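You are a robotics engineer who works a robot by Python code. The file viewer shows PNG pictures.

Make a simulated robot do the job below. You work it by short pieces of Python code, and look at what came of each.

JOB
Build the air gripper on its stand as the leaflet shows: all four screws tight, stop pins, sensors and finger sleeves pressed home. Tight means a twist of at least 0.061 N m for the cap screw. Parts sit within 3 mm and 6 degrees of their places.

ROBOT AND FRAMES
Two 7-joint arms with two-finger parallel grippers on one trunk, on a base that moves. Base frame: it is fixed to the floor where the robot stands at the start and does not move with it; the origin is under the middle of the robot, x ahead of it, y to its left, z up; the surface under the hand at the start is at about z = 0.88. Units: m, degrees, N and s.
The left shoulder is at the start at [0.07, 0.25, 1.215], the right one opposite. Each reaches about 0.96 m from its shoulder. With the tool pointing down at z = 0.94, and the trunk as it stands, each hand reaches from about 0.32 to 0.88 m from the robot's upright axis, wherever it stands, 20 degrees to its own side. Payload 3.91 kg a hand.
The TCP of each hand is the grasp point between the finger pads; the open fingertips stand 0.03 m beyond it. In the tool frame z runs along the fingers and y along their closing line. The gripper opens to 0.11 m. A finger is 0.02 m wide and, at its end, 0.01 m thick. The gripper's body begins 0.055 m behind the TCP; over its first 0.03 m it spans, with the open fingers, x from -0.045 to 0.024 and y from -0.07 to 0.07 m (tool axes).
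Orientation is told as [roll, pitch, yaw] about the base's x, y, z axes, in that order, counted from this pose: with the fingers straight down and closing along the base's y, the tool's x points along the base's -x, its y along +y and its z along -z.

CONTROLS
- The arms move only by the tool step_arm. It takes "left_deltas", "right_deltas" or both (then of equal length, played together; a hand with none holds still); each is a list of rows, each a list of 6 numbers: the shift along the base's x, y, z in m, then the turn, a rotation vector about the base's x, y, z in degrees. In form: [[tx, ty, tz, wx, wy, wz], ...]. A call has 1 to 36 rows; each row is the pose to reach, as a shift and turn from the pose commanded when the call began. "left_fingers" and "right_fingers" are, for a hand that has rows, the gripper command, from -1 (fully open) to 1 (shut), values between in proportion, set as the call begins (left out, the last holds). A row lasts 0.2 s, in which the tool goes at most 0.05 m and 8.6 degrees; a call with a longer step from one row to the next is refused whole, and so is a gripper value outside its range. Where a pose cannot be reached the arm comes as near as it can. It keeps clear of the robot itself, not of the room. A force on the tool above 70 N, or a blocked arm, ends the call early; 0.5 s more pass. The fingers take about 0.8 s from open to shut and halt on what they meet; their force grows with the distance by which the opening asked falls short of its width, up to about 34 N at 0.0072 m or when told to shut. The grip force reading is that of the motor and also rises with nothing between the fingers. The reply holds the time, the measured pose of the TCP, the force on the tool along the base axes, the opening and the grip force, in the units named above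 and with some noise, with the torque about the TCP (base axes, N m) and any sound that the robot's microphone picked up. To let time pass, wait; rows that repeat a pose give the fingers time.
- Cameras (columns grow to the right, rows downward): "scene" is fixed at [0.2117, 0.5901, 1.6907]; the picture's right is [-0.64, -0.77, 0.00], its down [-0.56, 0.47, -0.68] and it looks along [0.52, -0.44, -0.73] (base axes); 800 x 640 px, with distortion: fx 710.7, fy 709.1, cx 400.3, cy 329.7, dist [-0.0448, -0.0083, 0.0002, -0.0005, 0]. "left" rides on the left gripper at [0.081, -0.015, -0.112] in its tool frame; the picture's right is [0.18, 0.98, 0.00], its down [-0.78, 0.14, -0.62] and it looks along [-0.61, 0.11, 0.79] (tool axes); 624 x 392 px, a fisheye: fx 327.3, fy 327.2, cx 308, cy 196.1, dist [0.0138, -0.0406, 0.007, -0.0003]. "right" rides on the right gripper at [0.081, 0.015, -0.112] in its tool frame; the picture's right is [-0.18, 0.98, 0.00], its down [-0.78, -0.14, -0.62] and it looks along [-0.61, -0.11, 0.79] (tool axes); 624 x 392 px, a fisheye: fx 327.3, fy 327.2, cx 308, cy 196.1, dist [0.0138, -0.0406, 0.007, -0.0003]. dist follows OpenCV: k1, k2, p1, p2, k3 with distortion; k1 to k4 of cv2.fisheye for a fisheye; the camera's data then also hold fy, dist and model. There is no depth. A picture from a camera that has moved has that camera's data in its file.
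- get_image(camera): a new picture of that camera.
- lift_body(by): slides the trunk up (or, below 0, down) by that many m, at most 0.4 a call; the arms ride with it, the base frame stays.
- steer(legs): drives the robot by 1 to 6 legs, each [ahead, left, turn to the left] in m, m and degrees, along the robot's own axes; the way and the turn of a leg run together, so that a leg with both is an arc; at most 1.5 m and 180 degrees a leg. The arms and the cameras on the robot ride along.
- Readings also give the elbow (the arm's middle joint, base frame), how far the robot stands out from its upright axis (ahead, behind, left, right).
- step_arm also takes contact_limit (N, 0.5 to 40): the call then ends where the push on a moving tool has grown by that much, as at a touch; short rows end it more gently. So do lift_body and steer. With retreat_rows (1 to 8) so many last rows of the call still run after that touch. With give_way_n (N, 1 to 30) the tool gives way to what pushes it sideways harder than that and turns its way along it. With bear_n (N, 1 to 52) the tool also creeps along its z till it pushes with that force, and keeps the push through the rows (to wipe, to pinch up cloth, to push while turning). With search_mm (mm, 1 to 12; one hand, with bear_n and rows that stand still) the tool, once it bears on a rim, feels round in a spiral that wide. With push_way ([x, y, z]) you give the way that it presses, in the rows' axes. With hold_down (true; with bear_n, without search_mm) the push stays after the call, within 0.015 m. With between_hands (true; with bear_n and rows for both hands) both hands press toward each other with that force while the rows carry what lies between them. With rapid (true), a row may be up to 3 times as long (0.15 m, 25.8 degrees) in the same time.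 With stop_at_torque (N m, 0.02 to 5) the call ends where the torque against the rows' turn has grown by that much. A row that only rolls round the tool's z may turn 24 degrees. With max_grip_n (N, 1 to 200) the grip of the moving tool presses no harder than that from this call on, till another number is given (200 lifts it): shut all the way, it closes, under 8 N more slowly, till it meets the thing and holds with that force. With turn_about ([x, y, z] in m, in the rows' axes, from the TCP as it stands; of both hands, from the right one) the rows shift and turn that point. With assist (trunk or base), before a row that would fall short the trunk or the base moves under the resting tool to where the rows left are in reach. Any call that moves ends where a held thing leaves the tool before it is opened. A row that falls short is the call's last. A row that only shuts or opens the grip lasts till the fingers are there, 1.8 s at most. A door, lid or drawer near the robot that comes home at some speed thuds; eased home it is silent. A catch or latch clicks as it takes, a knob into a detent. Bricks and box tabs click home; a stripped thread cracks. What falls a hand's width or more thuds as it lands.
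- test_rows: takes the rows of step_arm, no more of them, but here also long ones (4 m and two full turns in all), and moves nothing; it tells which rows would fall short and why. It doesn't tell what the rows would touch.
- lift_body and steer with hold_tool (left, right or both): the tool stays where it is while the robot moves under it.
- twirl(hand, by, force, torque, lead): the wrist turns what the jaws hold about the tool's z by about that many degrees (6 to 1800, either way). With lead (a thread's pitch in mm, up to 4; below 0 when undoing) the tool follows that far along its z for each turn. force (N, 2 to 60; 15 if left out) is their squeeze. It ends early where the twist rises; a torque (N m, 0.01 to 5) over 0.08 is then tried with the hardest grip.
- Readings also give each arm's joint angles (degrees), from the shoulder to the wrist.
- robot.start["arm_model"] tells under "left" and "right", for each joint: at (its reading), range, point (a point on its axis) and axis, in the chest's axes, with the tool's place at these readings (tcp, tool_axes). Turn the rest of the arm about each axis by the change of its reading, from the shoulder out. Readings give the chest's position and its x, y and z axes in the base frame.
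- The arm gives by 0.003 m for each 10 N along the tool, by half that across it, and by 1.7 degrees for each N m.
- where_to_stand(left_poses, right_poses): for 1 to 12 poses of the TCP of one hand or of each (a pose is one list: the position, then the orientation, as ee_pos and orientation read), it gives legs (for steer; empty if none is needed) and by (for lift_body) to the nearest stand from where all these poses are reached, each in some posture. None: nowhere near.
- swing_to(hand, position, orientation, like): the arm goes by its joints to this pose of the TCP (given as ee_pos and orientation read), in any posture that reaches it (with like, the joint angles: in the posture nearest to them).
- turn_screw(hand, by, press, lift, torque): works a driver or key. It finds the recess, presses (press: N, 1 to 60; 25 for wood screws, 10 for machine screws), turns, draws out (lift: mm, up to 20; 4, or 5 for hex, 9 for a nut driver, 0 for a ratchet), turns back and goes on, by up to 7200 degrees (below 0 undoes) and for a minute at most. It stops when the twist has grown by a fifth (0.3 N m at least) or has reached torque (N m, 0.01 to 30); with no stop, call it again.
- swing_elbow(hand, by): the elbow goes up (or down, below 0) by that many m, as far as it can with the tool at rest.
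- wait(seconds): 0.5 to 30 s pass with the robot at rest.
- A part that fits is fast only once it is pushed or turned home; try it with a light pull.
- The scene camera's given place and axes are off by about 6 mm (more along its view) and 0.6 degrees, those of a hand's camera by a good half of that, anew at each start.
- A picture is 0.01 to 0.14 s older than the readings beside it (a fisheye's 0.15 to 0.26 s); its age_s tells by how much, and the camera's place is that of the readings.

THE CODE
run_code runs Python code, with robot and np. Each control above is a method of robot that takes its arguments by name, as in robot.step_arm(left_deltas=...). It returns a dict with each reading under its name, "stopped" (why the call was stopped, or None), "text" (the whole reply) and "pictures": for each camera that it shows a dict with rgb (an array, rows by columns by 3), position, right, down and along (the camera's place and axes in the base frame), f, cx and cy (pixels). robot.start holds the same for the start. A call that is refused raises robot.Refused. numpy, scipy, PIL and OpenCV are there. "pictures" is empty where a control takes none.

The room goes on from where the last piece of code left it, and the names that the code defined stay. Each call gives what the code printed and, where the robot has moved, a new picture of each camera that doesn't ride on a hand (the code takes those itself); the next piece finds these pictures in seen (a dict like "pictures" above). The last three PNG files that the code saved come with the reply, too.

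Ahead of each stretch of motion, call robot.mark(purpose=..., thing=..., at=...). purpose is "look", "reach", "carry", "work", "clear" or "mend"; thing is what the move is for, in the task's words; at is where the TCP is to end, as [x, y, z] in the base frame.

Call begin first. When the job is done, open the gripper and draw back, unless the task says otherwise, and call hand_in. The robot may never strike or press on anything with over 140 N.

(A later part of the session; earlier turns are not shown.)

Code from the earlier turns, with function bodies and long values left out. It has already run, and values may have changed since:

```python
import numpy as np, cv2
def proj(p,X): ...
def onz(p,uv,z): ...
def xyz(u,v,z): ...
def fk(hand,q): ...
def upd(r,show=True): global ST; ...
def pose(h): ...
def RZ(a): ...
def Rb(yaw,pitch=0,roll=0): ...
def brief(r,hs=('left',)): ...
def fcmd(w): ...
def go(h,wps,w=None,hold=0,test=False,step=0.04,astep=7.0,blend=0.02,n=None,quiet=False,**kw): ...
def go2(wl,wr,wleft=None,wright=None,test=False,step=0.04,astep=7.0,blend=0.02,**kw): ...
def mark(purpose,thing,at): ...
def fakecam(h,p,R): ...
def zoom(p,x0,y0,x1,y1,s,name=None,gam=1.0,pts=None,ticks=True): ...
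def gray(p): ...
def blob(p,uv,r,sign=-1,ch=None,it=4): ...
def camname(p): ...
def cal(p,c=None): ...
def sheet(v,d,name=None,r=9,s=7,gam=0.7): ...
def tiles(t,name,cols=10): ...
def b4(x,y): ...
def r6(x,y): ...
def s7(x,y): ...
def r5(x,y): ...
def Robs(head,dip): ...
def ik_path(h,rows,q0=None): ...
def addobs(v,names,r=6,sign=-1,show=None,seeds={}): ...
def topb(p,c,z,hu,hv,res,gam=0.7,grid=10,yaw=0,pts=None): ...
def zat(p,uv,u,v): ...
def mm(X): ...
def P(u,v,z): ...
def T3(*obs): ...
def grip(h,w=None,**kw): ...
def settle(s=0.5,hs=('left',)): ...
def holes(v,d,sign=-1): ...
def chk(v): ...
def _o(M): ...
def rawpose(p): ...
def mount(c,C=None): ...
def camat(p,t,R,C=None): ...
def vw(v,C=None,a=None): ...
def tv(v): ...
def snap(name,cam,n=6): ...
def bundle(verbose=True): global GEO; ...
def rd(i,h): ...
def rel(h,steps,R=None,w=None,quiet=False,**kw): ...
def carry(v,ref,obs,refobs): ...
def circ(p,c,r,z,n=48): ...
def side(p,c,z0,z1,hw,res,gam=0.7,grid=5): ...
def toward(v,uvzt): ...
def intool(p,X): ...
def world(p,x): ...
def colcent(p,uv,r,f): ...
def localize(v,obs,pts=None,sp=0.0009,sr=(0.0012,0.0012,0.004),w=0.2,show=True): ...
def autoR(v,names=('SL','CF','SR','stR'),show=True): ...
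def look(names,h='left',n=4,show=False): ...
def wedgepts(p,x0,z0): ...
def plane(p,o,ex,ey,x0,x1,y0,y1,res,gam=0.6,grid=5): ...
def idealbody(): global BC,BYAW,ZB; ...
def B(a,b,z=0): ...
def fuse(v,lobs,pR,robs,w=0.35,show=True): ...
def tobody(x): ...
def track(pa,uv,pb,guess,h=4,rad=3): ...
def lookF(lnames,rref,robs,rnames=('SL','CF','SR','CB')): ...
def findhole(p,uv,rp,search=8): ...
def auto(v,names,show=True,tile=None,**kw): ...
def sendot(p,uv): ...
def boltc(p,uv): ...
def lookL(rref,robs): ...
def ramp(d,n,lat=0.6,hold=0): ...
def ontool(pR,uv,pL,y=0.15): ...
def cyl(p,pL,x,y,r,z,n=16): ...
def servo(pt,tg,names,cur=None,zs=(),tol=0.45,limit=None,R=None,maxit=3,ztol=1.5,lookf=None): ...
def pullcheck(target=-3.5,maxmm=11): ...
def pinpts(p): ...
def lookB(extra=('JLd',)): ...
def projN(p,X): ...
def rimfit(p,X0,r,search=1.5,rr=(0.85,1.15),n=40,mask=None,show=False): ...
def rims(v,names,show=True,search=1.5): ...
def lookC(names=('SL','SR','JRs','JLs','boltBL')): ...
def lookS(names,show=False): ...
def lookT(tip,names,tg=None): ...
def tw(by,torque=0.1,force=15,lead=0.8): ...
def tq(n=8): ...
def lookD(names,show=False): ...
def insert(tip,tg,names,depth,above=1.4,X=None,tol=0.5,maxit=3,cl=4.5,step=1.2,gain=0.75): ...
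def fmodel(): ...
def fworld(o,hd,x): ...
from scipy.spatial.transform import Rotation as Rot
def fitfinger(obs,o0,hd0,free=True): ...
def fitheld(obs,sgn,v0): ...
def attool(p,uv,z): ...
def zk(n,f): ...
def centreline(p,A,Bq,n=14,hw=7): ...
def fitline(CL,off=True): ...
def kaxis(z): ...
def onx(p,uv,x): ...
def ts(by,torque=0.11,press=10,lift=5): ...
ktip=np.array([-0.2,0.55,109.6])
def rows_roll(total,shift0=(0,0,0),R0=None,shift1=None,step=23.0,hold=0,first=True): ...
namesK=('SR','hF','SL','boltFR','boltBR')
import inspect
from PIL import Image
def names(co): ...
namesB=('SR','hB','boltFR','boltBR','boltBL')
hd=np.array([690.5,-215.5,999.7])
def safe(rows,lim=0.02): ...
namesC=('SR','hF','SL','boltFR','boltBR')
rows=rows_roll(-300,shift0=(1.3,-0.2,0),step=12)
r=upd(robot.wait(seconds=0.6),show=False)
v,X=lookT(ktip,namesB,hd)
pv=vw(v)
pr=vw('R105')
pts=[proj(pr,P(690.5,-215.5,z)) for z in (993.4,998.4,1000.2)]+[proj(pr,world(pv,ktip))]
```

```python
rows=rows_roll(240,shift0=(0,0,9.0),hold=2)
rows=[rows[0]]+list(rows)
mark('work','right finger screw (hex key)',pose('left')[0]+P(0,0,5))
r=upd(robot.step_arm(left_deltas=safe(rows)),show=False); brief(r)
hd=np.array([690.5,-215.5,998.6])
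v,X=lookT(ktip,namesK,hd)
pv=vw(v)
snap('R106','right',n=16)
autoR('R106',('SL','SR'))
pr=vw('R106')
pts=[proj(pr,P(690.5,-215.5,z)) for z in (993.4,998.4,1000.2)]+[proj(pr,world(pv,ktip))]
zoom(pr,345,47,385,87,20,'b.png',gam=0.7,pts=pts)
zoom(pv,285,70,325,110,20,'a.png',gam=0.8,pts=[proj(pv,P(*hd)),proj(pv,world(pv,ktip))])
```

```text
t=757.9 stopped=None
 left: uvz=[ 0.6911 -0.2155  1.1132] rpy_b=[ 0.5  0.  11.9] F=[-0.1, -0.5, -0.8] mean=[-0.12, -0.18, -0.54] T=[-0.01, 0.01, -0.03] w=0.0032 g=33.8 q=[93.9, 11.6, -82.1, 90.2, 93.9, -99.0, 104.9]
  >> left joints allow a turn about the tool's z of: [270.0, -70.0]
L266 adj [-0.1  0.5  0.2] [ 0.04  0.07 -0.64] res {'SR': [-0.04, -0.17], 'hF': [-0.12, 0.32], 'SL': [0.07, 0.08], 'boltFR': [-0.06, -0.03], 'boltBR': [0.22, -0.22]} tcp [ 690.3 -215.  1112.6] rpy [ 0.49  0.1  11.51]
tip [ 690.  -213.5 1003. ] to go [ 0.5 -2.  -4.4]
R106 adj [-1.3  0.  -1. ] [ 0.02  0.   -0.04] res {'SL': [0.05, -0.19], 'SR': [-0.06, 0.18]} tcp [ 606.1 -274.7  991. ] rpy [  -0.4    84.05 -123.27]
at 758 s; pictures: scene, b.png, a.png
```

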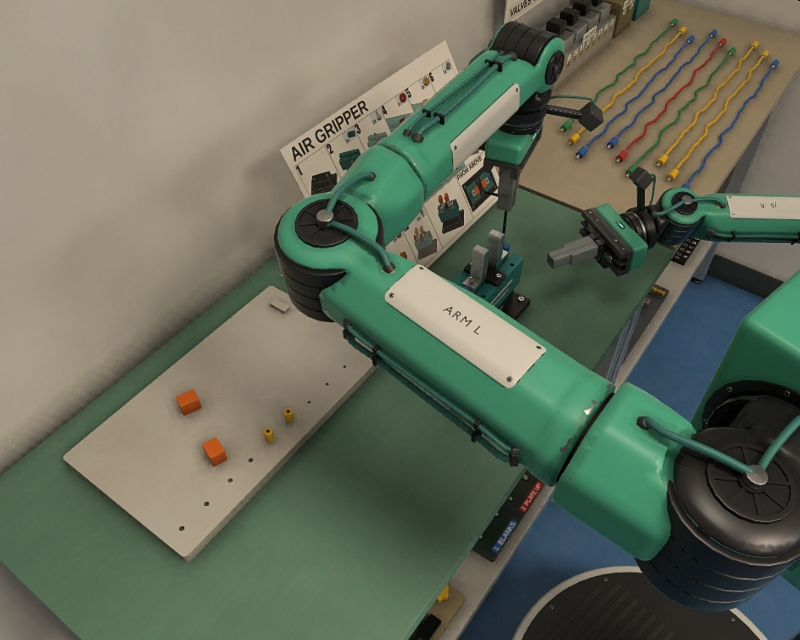

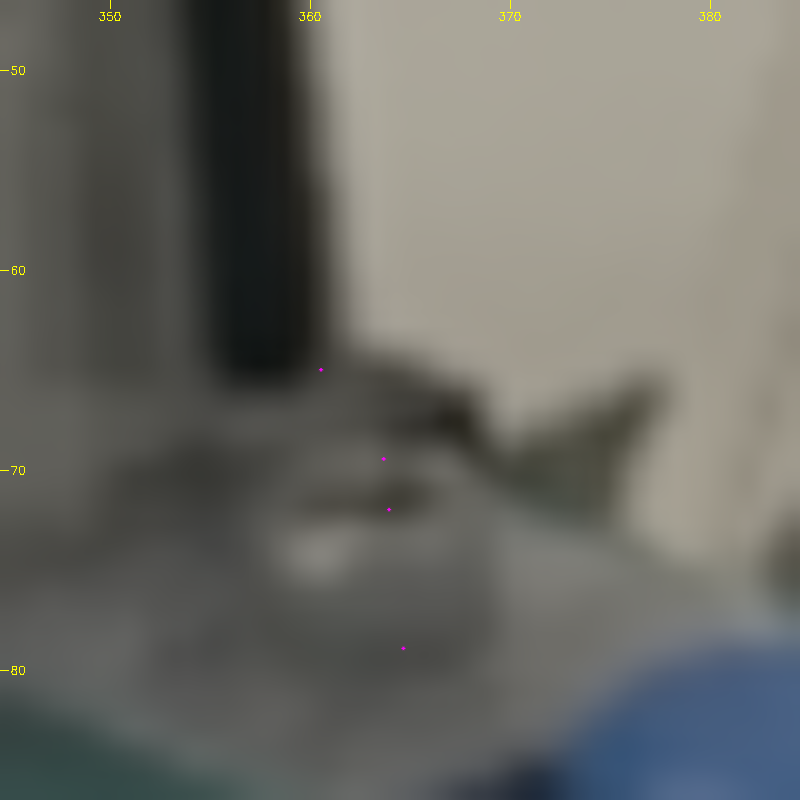

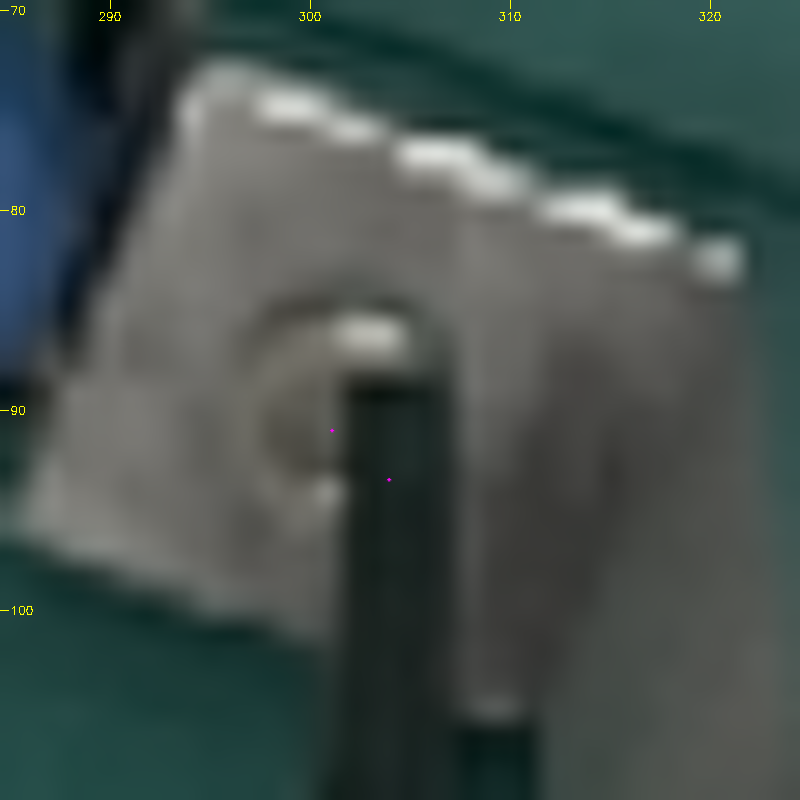

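```python
Xt=T3((v,(304.4,91.0)),('R106',(357.9,64.7)))
print(Xt)
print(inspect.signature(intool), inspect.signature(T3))
Xt=np.array(Xt[0] if isinstance(Xt,tuple) else Xt)
Xb=Xt if np.abs(Xt).max()<5 else P(*Xt)
print(mm(Xb), intool(pv,Xb))
Xh=T3((v,(301.6,90.6)),('R106',(363.3,71.3))); print(Xh)
```

```text
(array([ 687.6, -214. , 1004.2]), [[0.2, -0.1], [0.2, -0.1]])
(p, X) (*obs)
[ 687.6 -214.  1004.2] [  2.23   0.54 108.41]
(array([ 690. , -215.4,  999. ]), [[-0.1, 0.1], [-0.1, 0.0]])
at 758 s; pictures: none, as the robot has not moved
```

```python
ktip=np.array([2.2,0.54,108.4]); hd=np.array([690.2,-215.4,999.0])
rel('left',[(2.4,-1.3,0)]*3)
v,X=lookT(ktip,namesK,hd)
```

```text
t=758.5 stopped=None
 left: uvz=[ 0.6919 -0.2155  1.1128] rpy_b=[ 0.4 -0.1 11.8] F=[-0.7, -0.5, -0.1] mean=[-0.32, 0.36, 0.05] T=[-0.03, 0.0, -0.03] w=0.0032 g=33.9 q=[93.9, 11.4, -82.1, 89.7, 93.8, -99.0, 104.4]
  >> left joints allow a turn about the tool's z of: [270.0, -70.0]
L267 adj [ 0.2 -0.7  0.2] [ 0.01 -0.   -0.38] res {'SR': [-0.02, -0.21], 'hF': [-0.11, 0.16], 'SL': [0.07, 0.01], 'boltFR': [0.11, 0.09], 'boltBR': [-0.08, -0.05]} tcp [ 692.5 -216.3 1112.4] rpy [ 0.36  0.02 11.61]
tip [ 690.  -215.6 1004. ] to go [ 0.2  0.2 -5. ]
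at 759 s; pictures: scene
```

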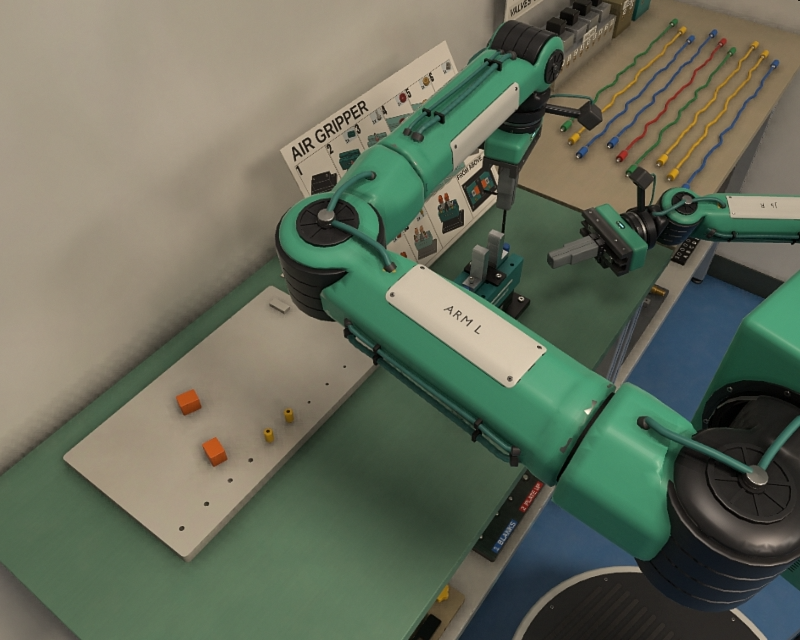

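```python
r=ts(1080)
snap('L107','left'); snap('R107','right',n=12)
autoR('R107',('SL','SR'))
pr=vw('R107')
pts=[proj(pr,P(690.2,-215.4,z)) for z in (993.4,998.4,1000.2)]
zoom(pr,345,47,385,87,20,'b.png',gam=0.7,pts=pts)
Image.fromarray(vw('L107')['rgb']).resize((1248,784),Image.LANCZOS).save('a.png')
```

```text
t=776.7 stopped=the twist has grown
 left: uvz=[ 0.6886 -0.2156  1.1052] rpy_b=[ -0.7  -0.4 132.4] F=[-0.3, -1.2, -0.7] mean=None T=[-0.07, -0.01, 0.0] w=0.0032 g=34.4 q=[89.1, 10.9, -77.2, 90.9, 88.9, -103.2, -134.0]
  >> turned: 153.0
  >> stopped: the twist has grown
['time: 776.7', 'turned: 153.0', 'stopped: the twist has grown']
R107 adj [-0.8 -0.2 -1.4] [ 0.01  0.01 -0.07] res {'SL': [0.09, -0.18], 'SR': [-0.08, 0.18]} tcp [ 606.7 -275.   990.8] rpy [  -0.12   84.05 -123.03]
at 777 s; pictures: scene, b.png, a.png
```

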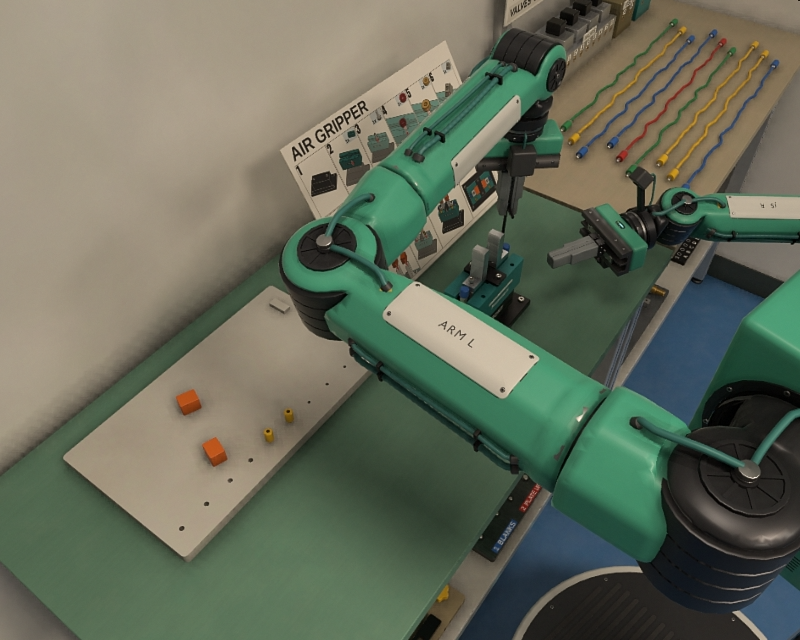

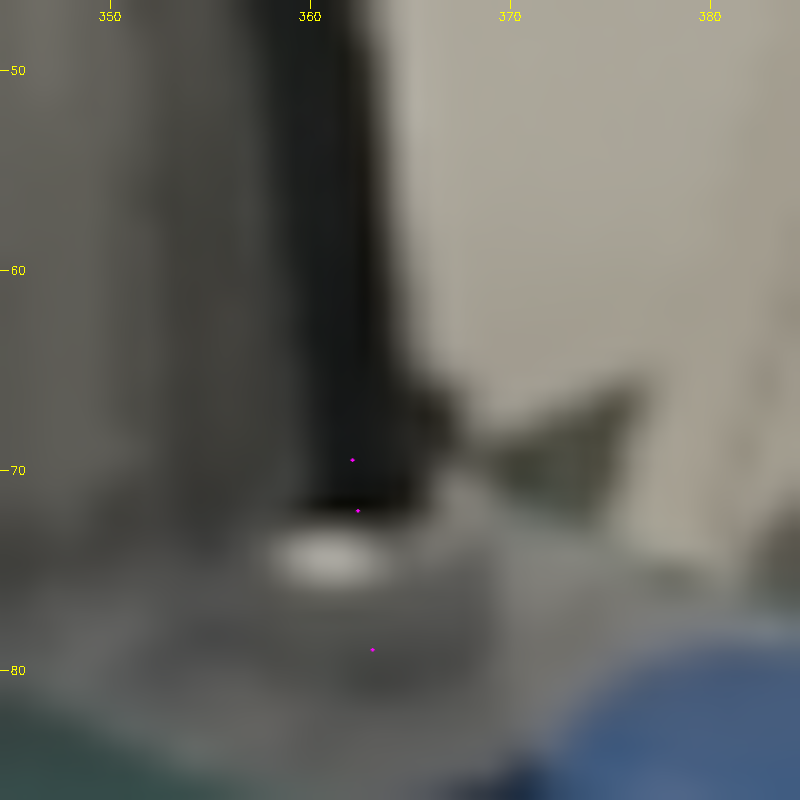

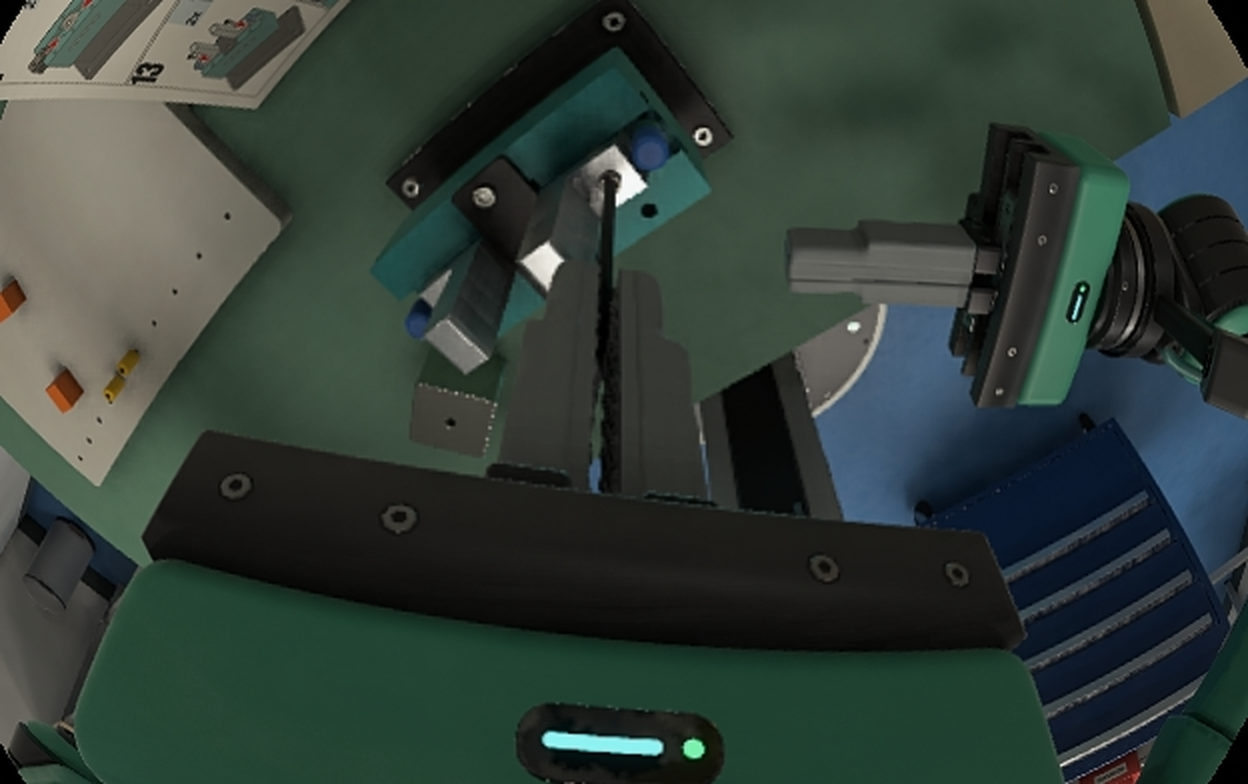

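```python
def torq(n=8):
    Ts=[]
    for i in range(n):
        rr=robot.get_image(camera='right')
        if 'left_torque' in rr: Ts.append(rr['left_torque'])
    return np.mean(Ts,0) if Ts else None
print(torq())
rows=[[0,0,-0.0012,0,0,-1.0*i] for i in range(0,21)]
r=upd(robot.step_arm(left_deltas=safe(rows),stop_at_torque=0.08),show=False); brief(r)
print(torq())
```

```text
None
t=777.9 stopped=stopped in row 4 (left hand): the torque grew by the amount asked; the commanded pose is now the measured one
 left: uvz=[ 0.6879 -0.2145  1.1043] rpy_b=[ -0.8  -0.1 131.1] F=[1.4, -1.3, 0.3] mean=None T=[-0.02, -0.04, 0.02] w=0.0032 g=33.2 q=[90.9, 11.5, -80.2, 91.5, 90.4, -100.5, -135.0]
  >> left joints allow a turn about the tool's z of: [30.0, -310.0]
  >> stopped in row 4 (left hand): the torque grew by the amount asked; the commanded pose is now the measured one
None
at 778 s; pictures: scene
```

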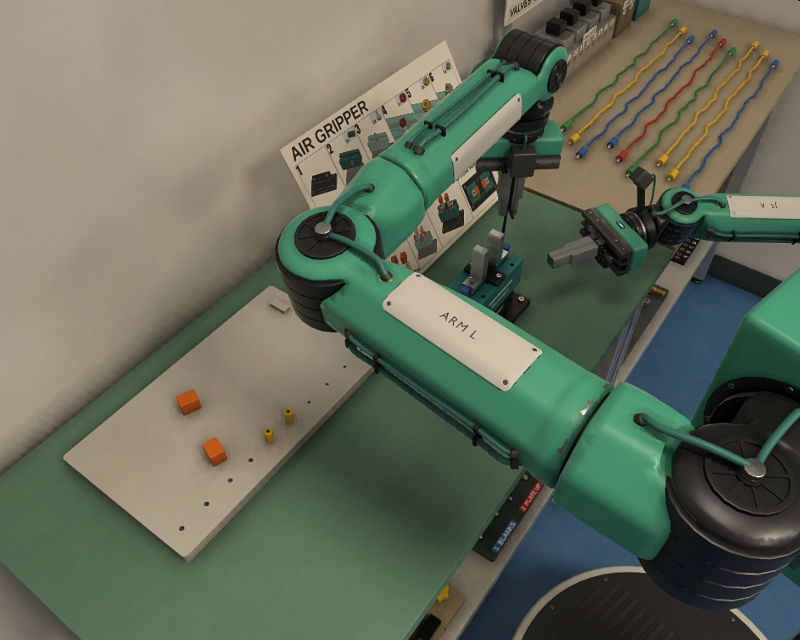

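```python
from scipy.interpolate import PchipInterpolator
def path_rows(poses,h='left'):
    p0,Rc=pose(h); out=[]; prev=np.zeros(3)
    for pp,RR in poses:
        rv=np.degrees(Rot.from_matrix(RR@Rc.T).as_rotvec()); n_=np.linalg.norm(rv)
        if n_>1e-6:
            c=[rv,rv-360*rv/n_]; rv=min(c,key=lambda x:np.linalg.norm(x-prev))
        prev=rv; out.append(np.r_[pp-p0,rv])
    return np.array(out)
p0,Rc=pose('left')
tip0=mm(p0+Rc@ktip/1000); print(tip0)
W=np.array([tip0,tip0+[0,0,6],tip0+[0,0,13],[678,-216,1012],[667,-204,1013],[664,-175,1013],[667,-146,1013],[678,-134,1013],[690.3,-134,1011]])
d=np.r_[0,np.cumsum(np.linalg.norm(np.diff(W[2:],axis=0),axis=1))]
sp=PchipInterpolator(d,W[2:])
y0=131.1-360; y1=8.0; n=29
poses=[(P(*W[1])-Rc@ktip/1000,Rc),(P(*W[2])-Rc@ktip/1000,Rc)]
for i in range(1,n+1):
    RR=Rb(y0+(y1-y0)*i/n); poses.append((P(*sp(d[-1]*i/n))-RR@ktip/1000,RR))
poses+=[poses[-1]]*2
rows=path_rows(poses)
print(np.round(rows[[0,1,2,10,20,-1]],4))
print(np.round([mm(pp+RR@ktip/1000) for pp,RR in poses[::3]],1))
print(robot.test_rows(left_deltas=rows.tolist())['text'])
```

```text
[ 690.  -215.4  995.9]
[[  0.0001  -0.       0.006    0.       0.       0.    ]
 [  0.0001  -0.       0.013    0.       0.       0.    ]
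 [ -0.0035  -0.0003   0.0143  -0.7378   0.3268   8.1695]
 [ -0.0276   0.0103   0.0171  -0.8542  -0.132   73.5201]
 [ -0.0352   0.0488   0.0171  -0.7242  -0.8518 155.2076]
 [ -0.0146   0.079    0.0151   0.0157  -1.8956 236.8916]]
[[ 690.  -215.4 1001.9]
 [ 681.8 -216.  1011.2]
 [ 671.7 -212.2 1012.7]
 [ 666.4 -201.2 1013. ]
 [ 664.7 -189.4 1013. ]
 [ 664.  -177.  1013. ]
 [ 664.4 -164.7 1013. ]
 [ 665.8 -152.5 1013. ]
 [ 668.9 -141.5 1013. ]
 [ 678.4 -134.  1013. ]
 [ 690.3 -134.  1011. ]]
every row is in reach
at 778 s; pictures: scene
```

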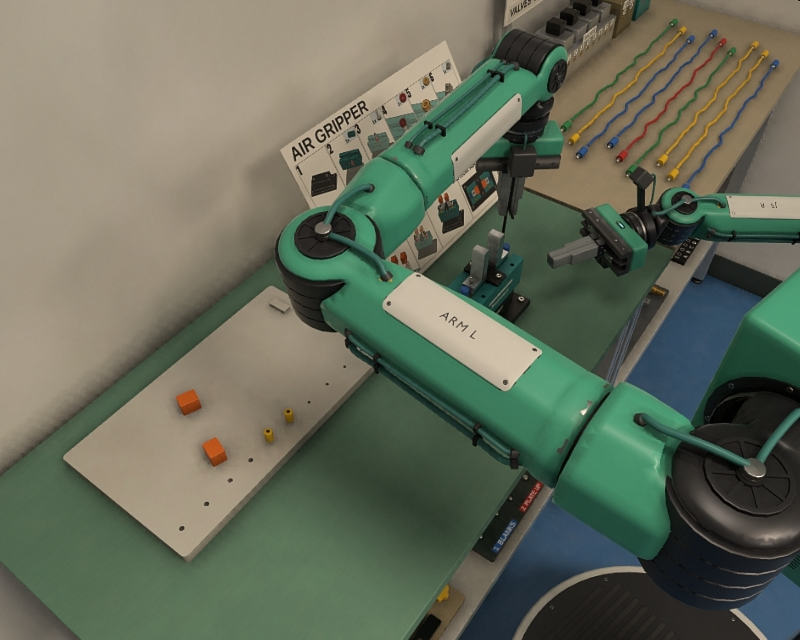

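```python
mark('reach','left finger screw (hex key)',poses[-1][0])
r=upd(robot.step_arm(left_deltas=safe(rows,0.1),contact_limit=9),show=False); brief(r)
namesL=('SR','hF','SL','boltFL','boltFR')
v,X=lookT(ktip,namesL,np.array([690.5,-134.3,1001.5]))
pv=vw(v)
Image.fromarray(pv['rgb']).resize((1248,784),Image.LANCZOS).save('a.png')
zoom(pv,280,65,330,115,16,'b.png',gam=0.8,pts=[proj(pv,P(690.5,-134.3,1001.5)),proj(pv,world(pv,ktip))])
```

```text
t=779.1 stopped=stopped in row 3 (left hand): the force on the tool changed by as much as was asked; the commanded pose now lies on the row's line, as far along as the tool got
 left: uvz=[ 0.6883 -0.2148  1.108 ] rpy_b=[ -0.8  -0.7 131.1] F=[0.6, 0.2, -1.1] mean=None T=[-0.01, 0.04, 0.0] w=0.0032 g=34.2 q=[91.0, 11.2, -79.8, 90.8, 90.9, -101.3, -135.2]
  >> left joints allow a turn about the tool's z of: [30.0, -310.0]
  >> stopped in row 3 (left hand): the force on the tool changed by as much as was asked; the commanded pose now lies on the row's line, as far along as the tool got
L268 adj [ 0.1 -1.2  3.3] [ 0.06 -0.18 -0.98] res {'SR': [0.58, -0.5], 'hF': [0.4, 2.61], 'SL': [-0.13, 0.26], 'boltFL': [-0.77, -3.19], 'boltFR': [-0.45, 0.01]} tcp [ 688.5 -215.5 1110.8] rpy [ -1.02  -0.56 130.34]
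tip [ 690.3 -215.5 1002.4] to go [ 0.2 81.2 -0.9]
at 779 s; pictures: scene, a.png, b.png
```

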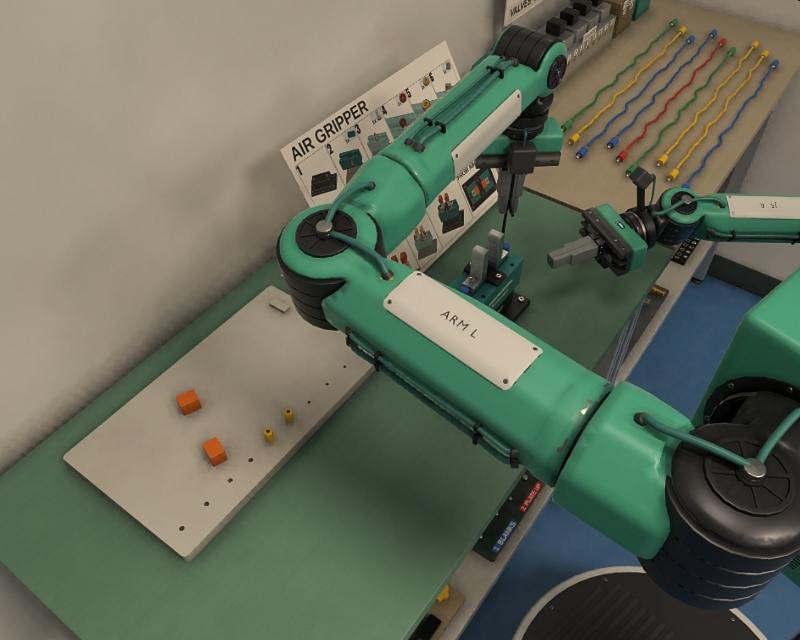

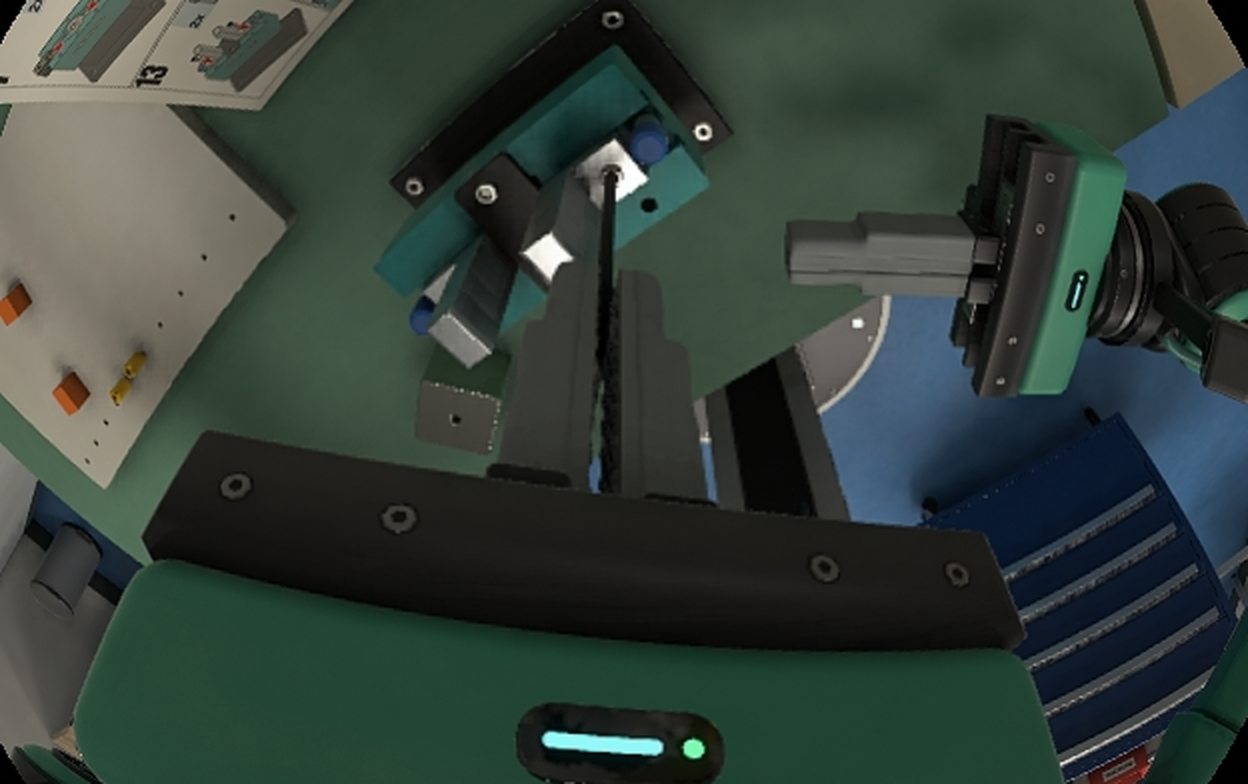

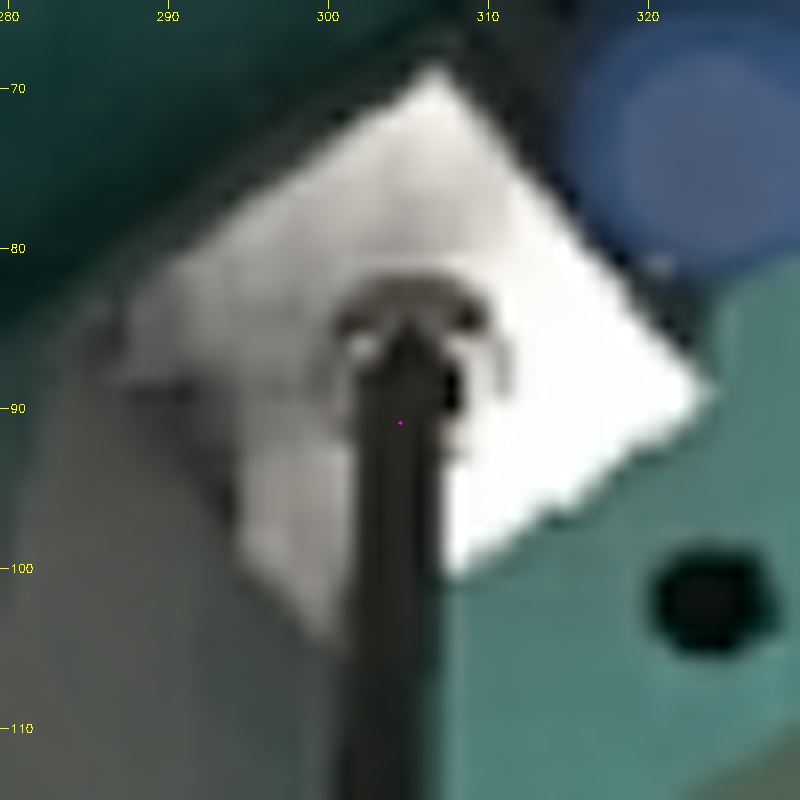

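```python
r=upd(robot.wait(seconds=0.6),show=False); brief(r)
v,X=lookT(ktip,namesB,hd); pv=vw(v)
snap('R108','right',n=12)
autoR('R108',('SL','SR'))
pr=vw('R108')
zoom(pr,345,47,385,87,20,'b.png',gam=0.7,pts=[proj(pr,P(690.2,-215.4,z)) for z in (993.4,998.4)]+[proj(pr,world(pv,ktip))])
tiles([zoom(vw(n_),250,0,450,250,3.5,None,gam=0.55) for n_ in ('R107','R108')],'a.png',2)
tiles([zoom(vw(n_),280,70,330,210,6,None,gam=0.6) for n_ in ('L267','L107',v)],'c.png',3)
```

```text
t=779.7 stopped=None
 left: uvz=[ 0.688  -0.2147  1.1081] rpy_b=[ -0.8  -0.7 131.1] F=[-0.1, 0.9, -0.7] mean=[-0.13, 0.15, -0.53] T=[-0.01, 0.0, 0.02] w=0.0032 g=34.5 q=[91.0, 11.2, -79.9, 90.8, 90.9, -101.3, -135.2]
L269 adj [ 0.2 -0.5 -0.3] [ 0.04  0.01 -0.3 ] res {'SR': [0.35, 0.02], 'hB': [-0.12, -0.19], 'boltFR': [-0.28, 0.1], 'boltBR': [0.04, 0.05], 'boltBL': [-0.0, 0.05]} tcp [ 688.2 -214.7 1107.3] rpy [ -0.88  -0.66 131.02]
tip [ 689.7 -214.7  998.9] to go [ 0.5 -0.7  0.1]
R108 adj [-0.6 -0.4 -1.3] [ 0.01  0.   -0.06] res {'SL': [0.06, -0.17], 'SR': [-0.06, 0.17]} tcp [ 606.6 -274.8  991. ] rpy [   0.12   84.04 -122.77]
at 780 s; pictures: scene, b.png, a.png, c.png
```

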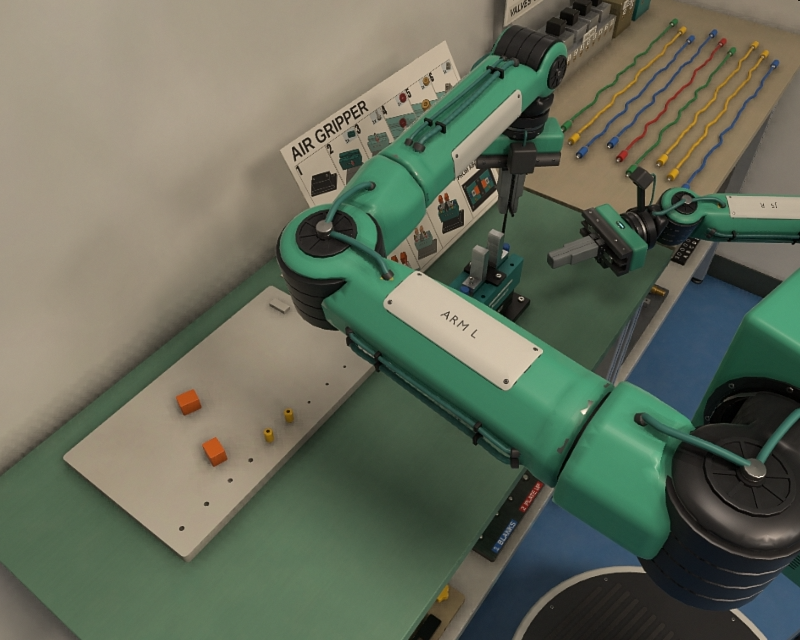

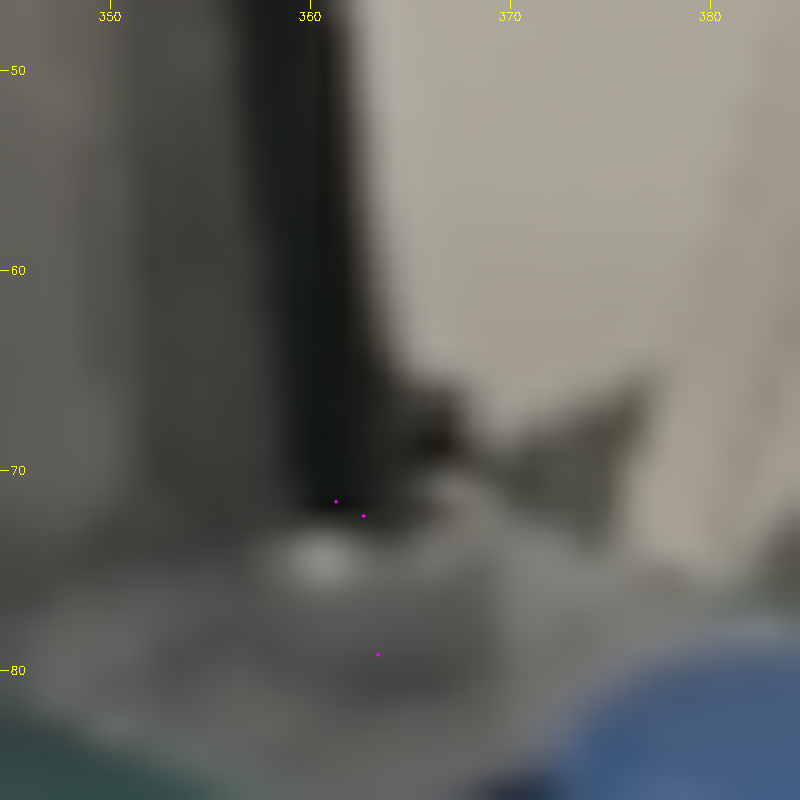

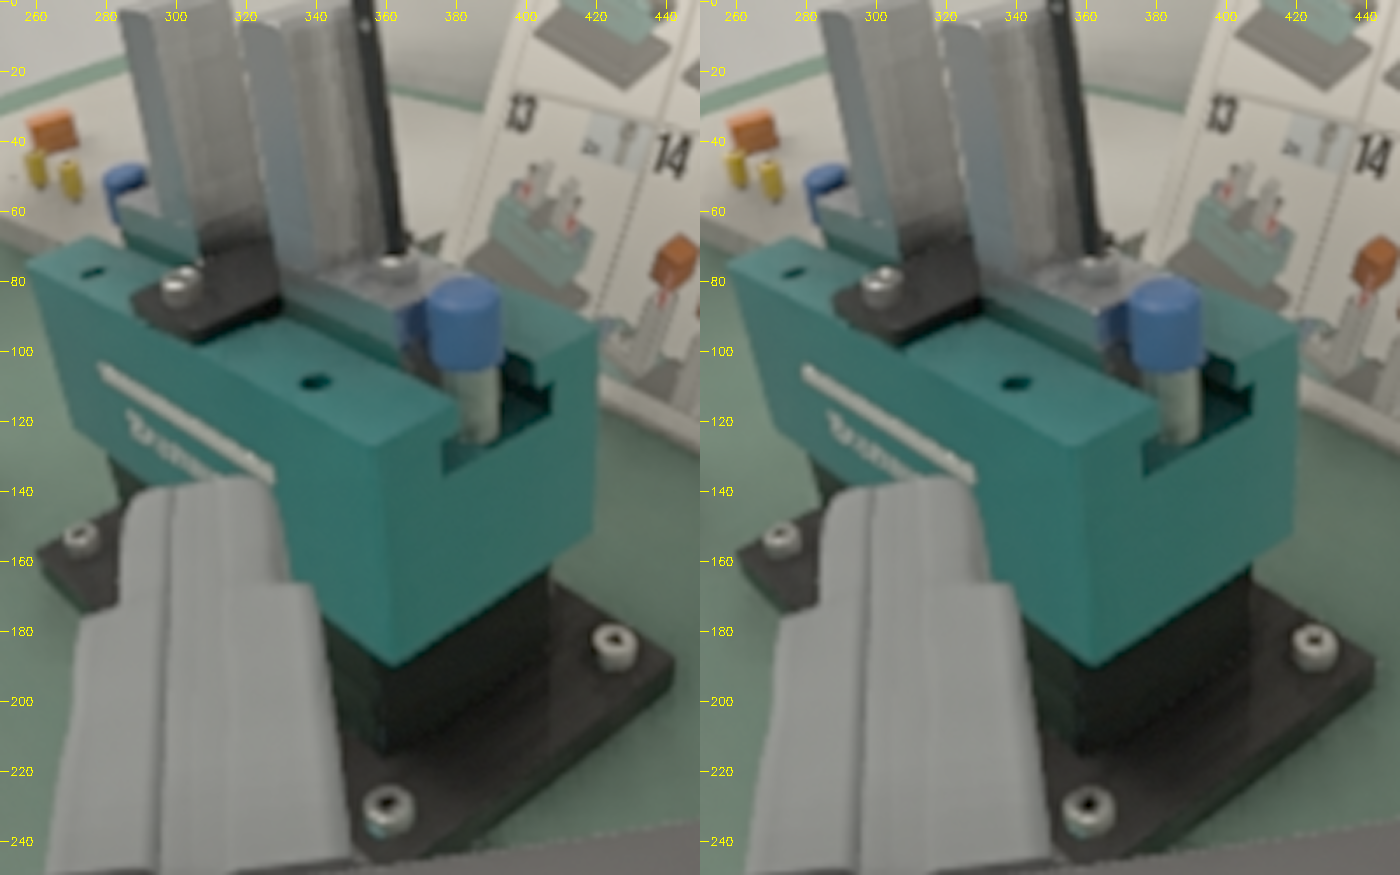

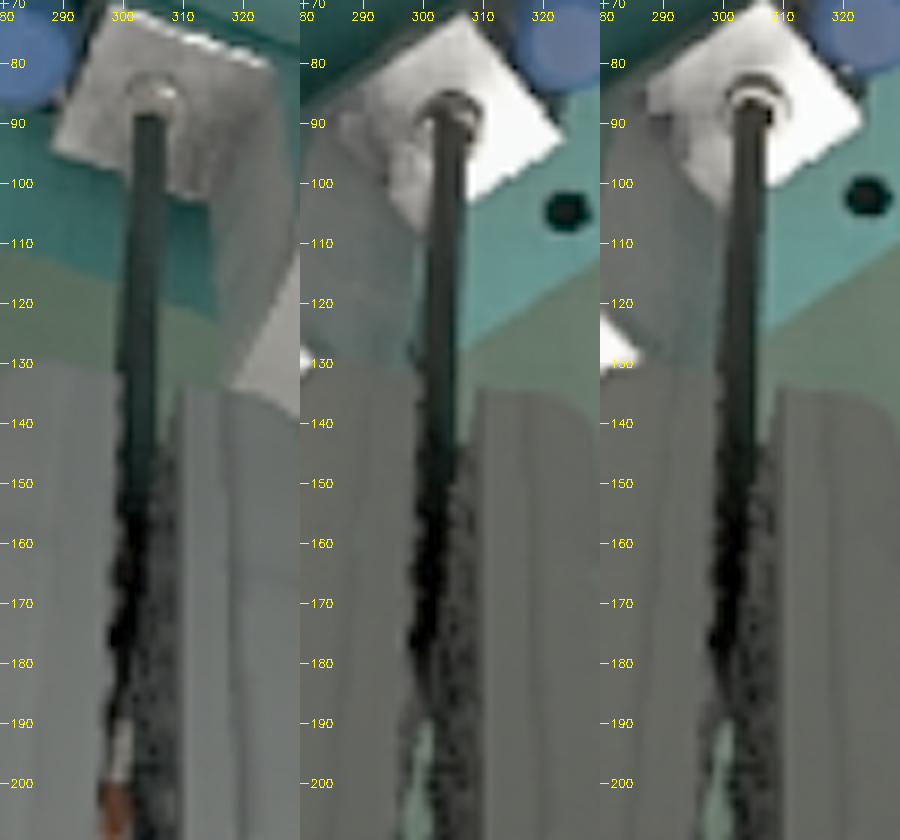

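```python
p0,Rc=pose('left')
tip0=mm(p0+Rc@ktip/1000); print(tip0)
W=np.array([tip0,tip0+[0,0,3],tip0+[0,0,7],tip0+[0,0,11],[678,-216,1012],[667,-204,1013],[664,-175,1013],[667,-146,1013],[678,-134,1013],[690.3,-134,1011]])
d=np.r_[0,np.cumsum(np.linalg.norm(np.diff(W[3:],axis=0),axis=1))]
sp=PchipInterpolator(d,W[3:])
poses=[(P(*W[k])-Rc@ktip/1000,Rc) for k in (1,2,3)]
for i in range(1,n+1):
    RR=Rb(y0+(y1-y0)*i/n); poses.append((P(*sp(d[-1]*i/n))-RR@ktip/1000,RR))
poses+=[poses[-1]]*2
rows=path_rows(poses)
mark('reach','left finger screw (hex key)',poses[-1][0])
r=upd(robot.step_arm(left_deltas=safe(rows,0.1),contact_limit=7),show=False); brief(r)
v,X=lookT(ktip,namesL,np.array([690.5,-134.3,1001.5]))
pv=vw(v)
Image.fromarray(pv['rgb']).resize((1248,784),Image.LANCZOS).save('a.png')
zoom(pv,280,65,330,115,16,'b.png',gam=0.8,pts=[proj(pv,P(690.5,-134.3,1001.5)),proj(pv,world(pv,ktip))])
```

```text
[ 689.4 -214.7  999.7]
t=786.6 stopped=None
 left: uvz=[ 0.694  -0.1345  1.1197] rpy_b=[0.1 0.4 8.2] F=[0.2, -0.4, -0.7] mean=[-0.37, 0.23, -0.13] T=[0.04, -0.03, 0.01] w=0.0032 g=34.0 q=[101.8, 23.8, -91.1, 101.1, 101.5, -91.5, 99.3]
  >> left joints allow a turn about the tool's z of: [270.0, -70.0]
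L270 adj [-0.5 -0.2  0.6] [-0.19  0.1  -0.71] res {'SR': [0.27, 0.02], 'hF': [0.25, 0.25], 'SL': [-0.19, 0.1], 'boltFL': [0.0, -0.1], 'boltFR': [-2.32, -208.86]} tcp [ 692.9 -133.8 1120.5] rpy [-0.05  0.51  7.61]
tip [ 689.7 -133.8 1012.1] to go [  0.8  -0.5 -10.6]
at 787 s; pictures: scene, a.png, b.png
```

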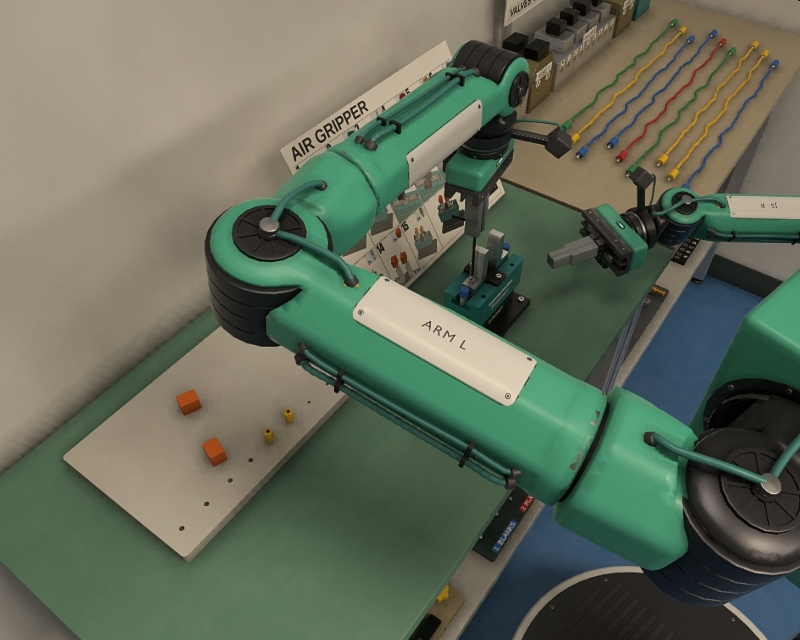

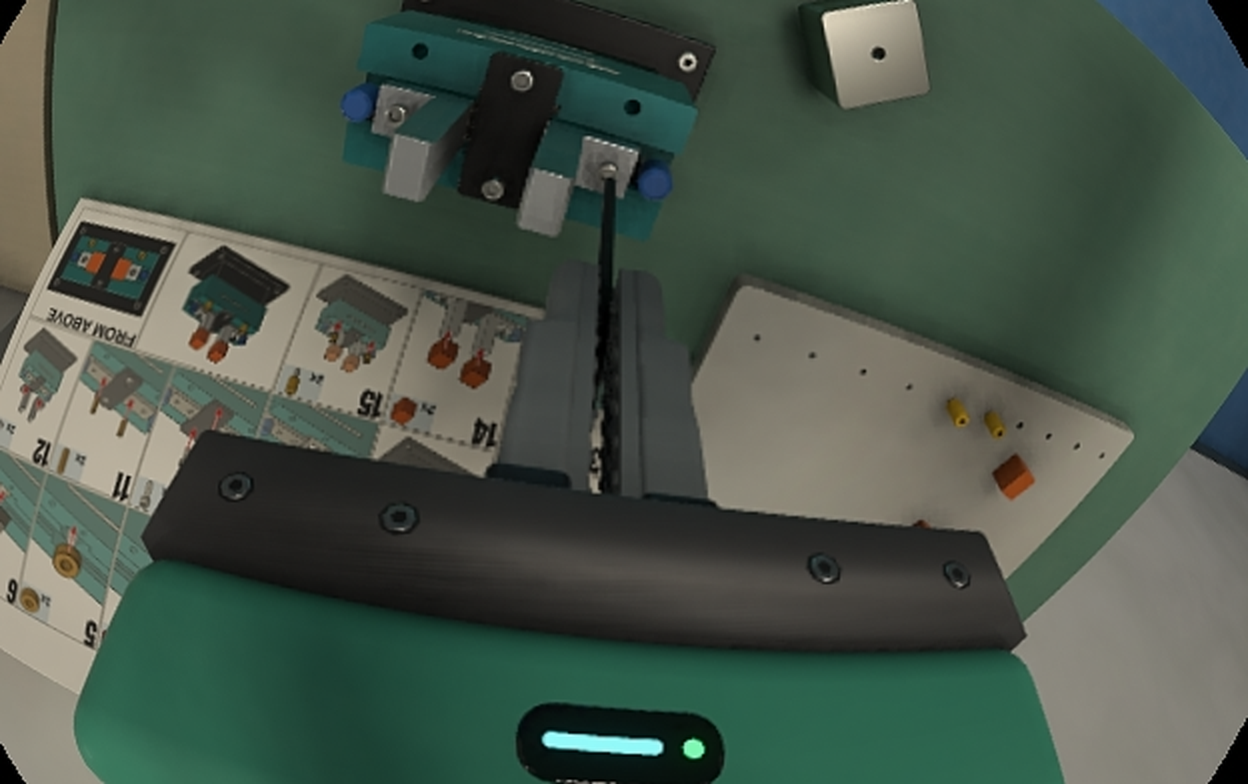

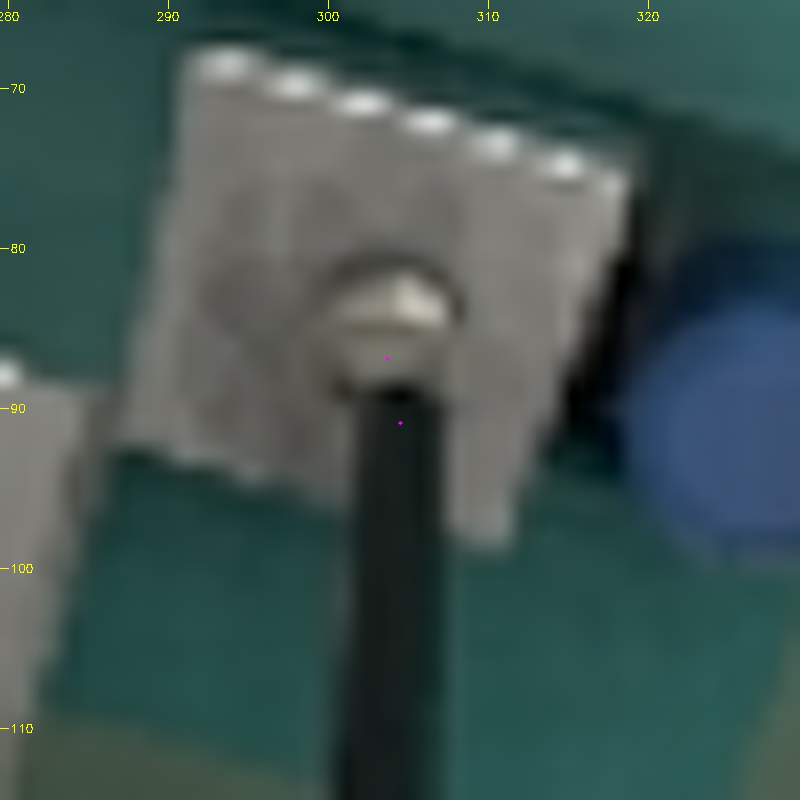

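```python
namesL=('SR','hF','SL','boltFL','hB')
v,X=lookT(ktip,namesL); pv=vw(v)
for z in (1001,1002,1003): print(z, mm(onz(pv,(303.4,87.2),z/1000)) if np.abs(onz(pv,(303.4,87.2),z/1000)).max()<5 else onz(pv,(303.4,87.2),z))
```

```text
L271 adj [-0.6 -0.5 -0.1] [-0.03  0.03 -0.47] res {'SR': [0.03, -0.42], 'hF': [0.2, 0.09], 'SL': [-0.16, 0.14], 'boltFL': [-0.09, -0.19], 'hB': [-0.03, 0.17]} tcp [ 692.8 -134.1 1119.8] rpy [0.09 0.41 7.86]
tip [ 689.8 -133.8 1011.4] 
1001 [ 690.8 -134.4 1001. ]
1002 [ 690.5 -134.5 1002. ]
1003 [ 690.2 -134.6 1003. ]
at 787 s; pictures: none, as the robot has not moved
```

```python
hdL=np.array([690.5,-134.5,1002.0])
mark('work','left finger screw (hex key)',pose('left')[0]+P(0.6,-0.6,-4.2))
rel('left',[(0.6,-0.6,-4.2)]*3)
v,X=lookT(ktip,namesL,hdL)
if np.linalg.norm((X-hdL)[:2])<1.0 and 3<X[2]-hdL[2]<9:
    r=ts(1800)
    snap('L110','left')
    Image.fromarray(vw('L110')['rgb']).resize((1248,784),Image.LANCZOS).save('a.png')
```

```text
t=787.3 stopped=None
 left: uvz=[ 0.6946 -0.1342  1.116 ] rpy_b=[0.1 0.4 8. ] F=[0.7, 0.6, 0.0] mean=[0.23, 0.4, 0.09] T=[-0.01, 0.01, 0.01] w=0.0032 g=34.2 q=[101.5, 23.7, -91.3, 101.1, 101.1, -91.2, 99.2]
  >> left joints allow a turn about the tool's z of: [270.0, -70.0]
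L272 adj [-0.4 -0.9  1.3] [ 0.03  0.05 -0.14] res {'SR': [-0.02, -0.16], 'hF': [0.03, 0.09], 'SL': [-0.29, 0.11], 'boltFL': [0.43, -0.14], 'hB': [-0.03, 0.04]} tcp [ 693.3 -134.6 1116.2] rpy [0.18 0.43 8.  ]
tip [ 690.2 -134.1 1007.8] to go [ 0.3 -0.4 -5.8]
t=836.3 stopped=the bit has found no recess
 left: uvz=[ 0.6927 -0.1357  1.1114] rpy_b=[-0.2  0.4  6.8] F=[0.1, -0.1, 5.6] mean=[-0.03, -0.02, 4.51] T=[-0.03, -0.04, 0.0] w=0.0032 g=33.8 q=[95.2, 23.6, -84.2, 101.4, 96.4, -96.4, 99.1]
  >> turned: 0.0
  >> stopped: the bit has found no recess
['time: 836.3', 'turned: 0.0', 'stopped: the bit has found no recess']
at 836 s; pictures: scene, a.png
```

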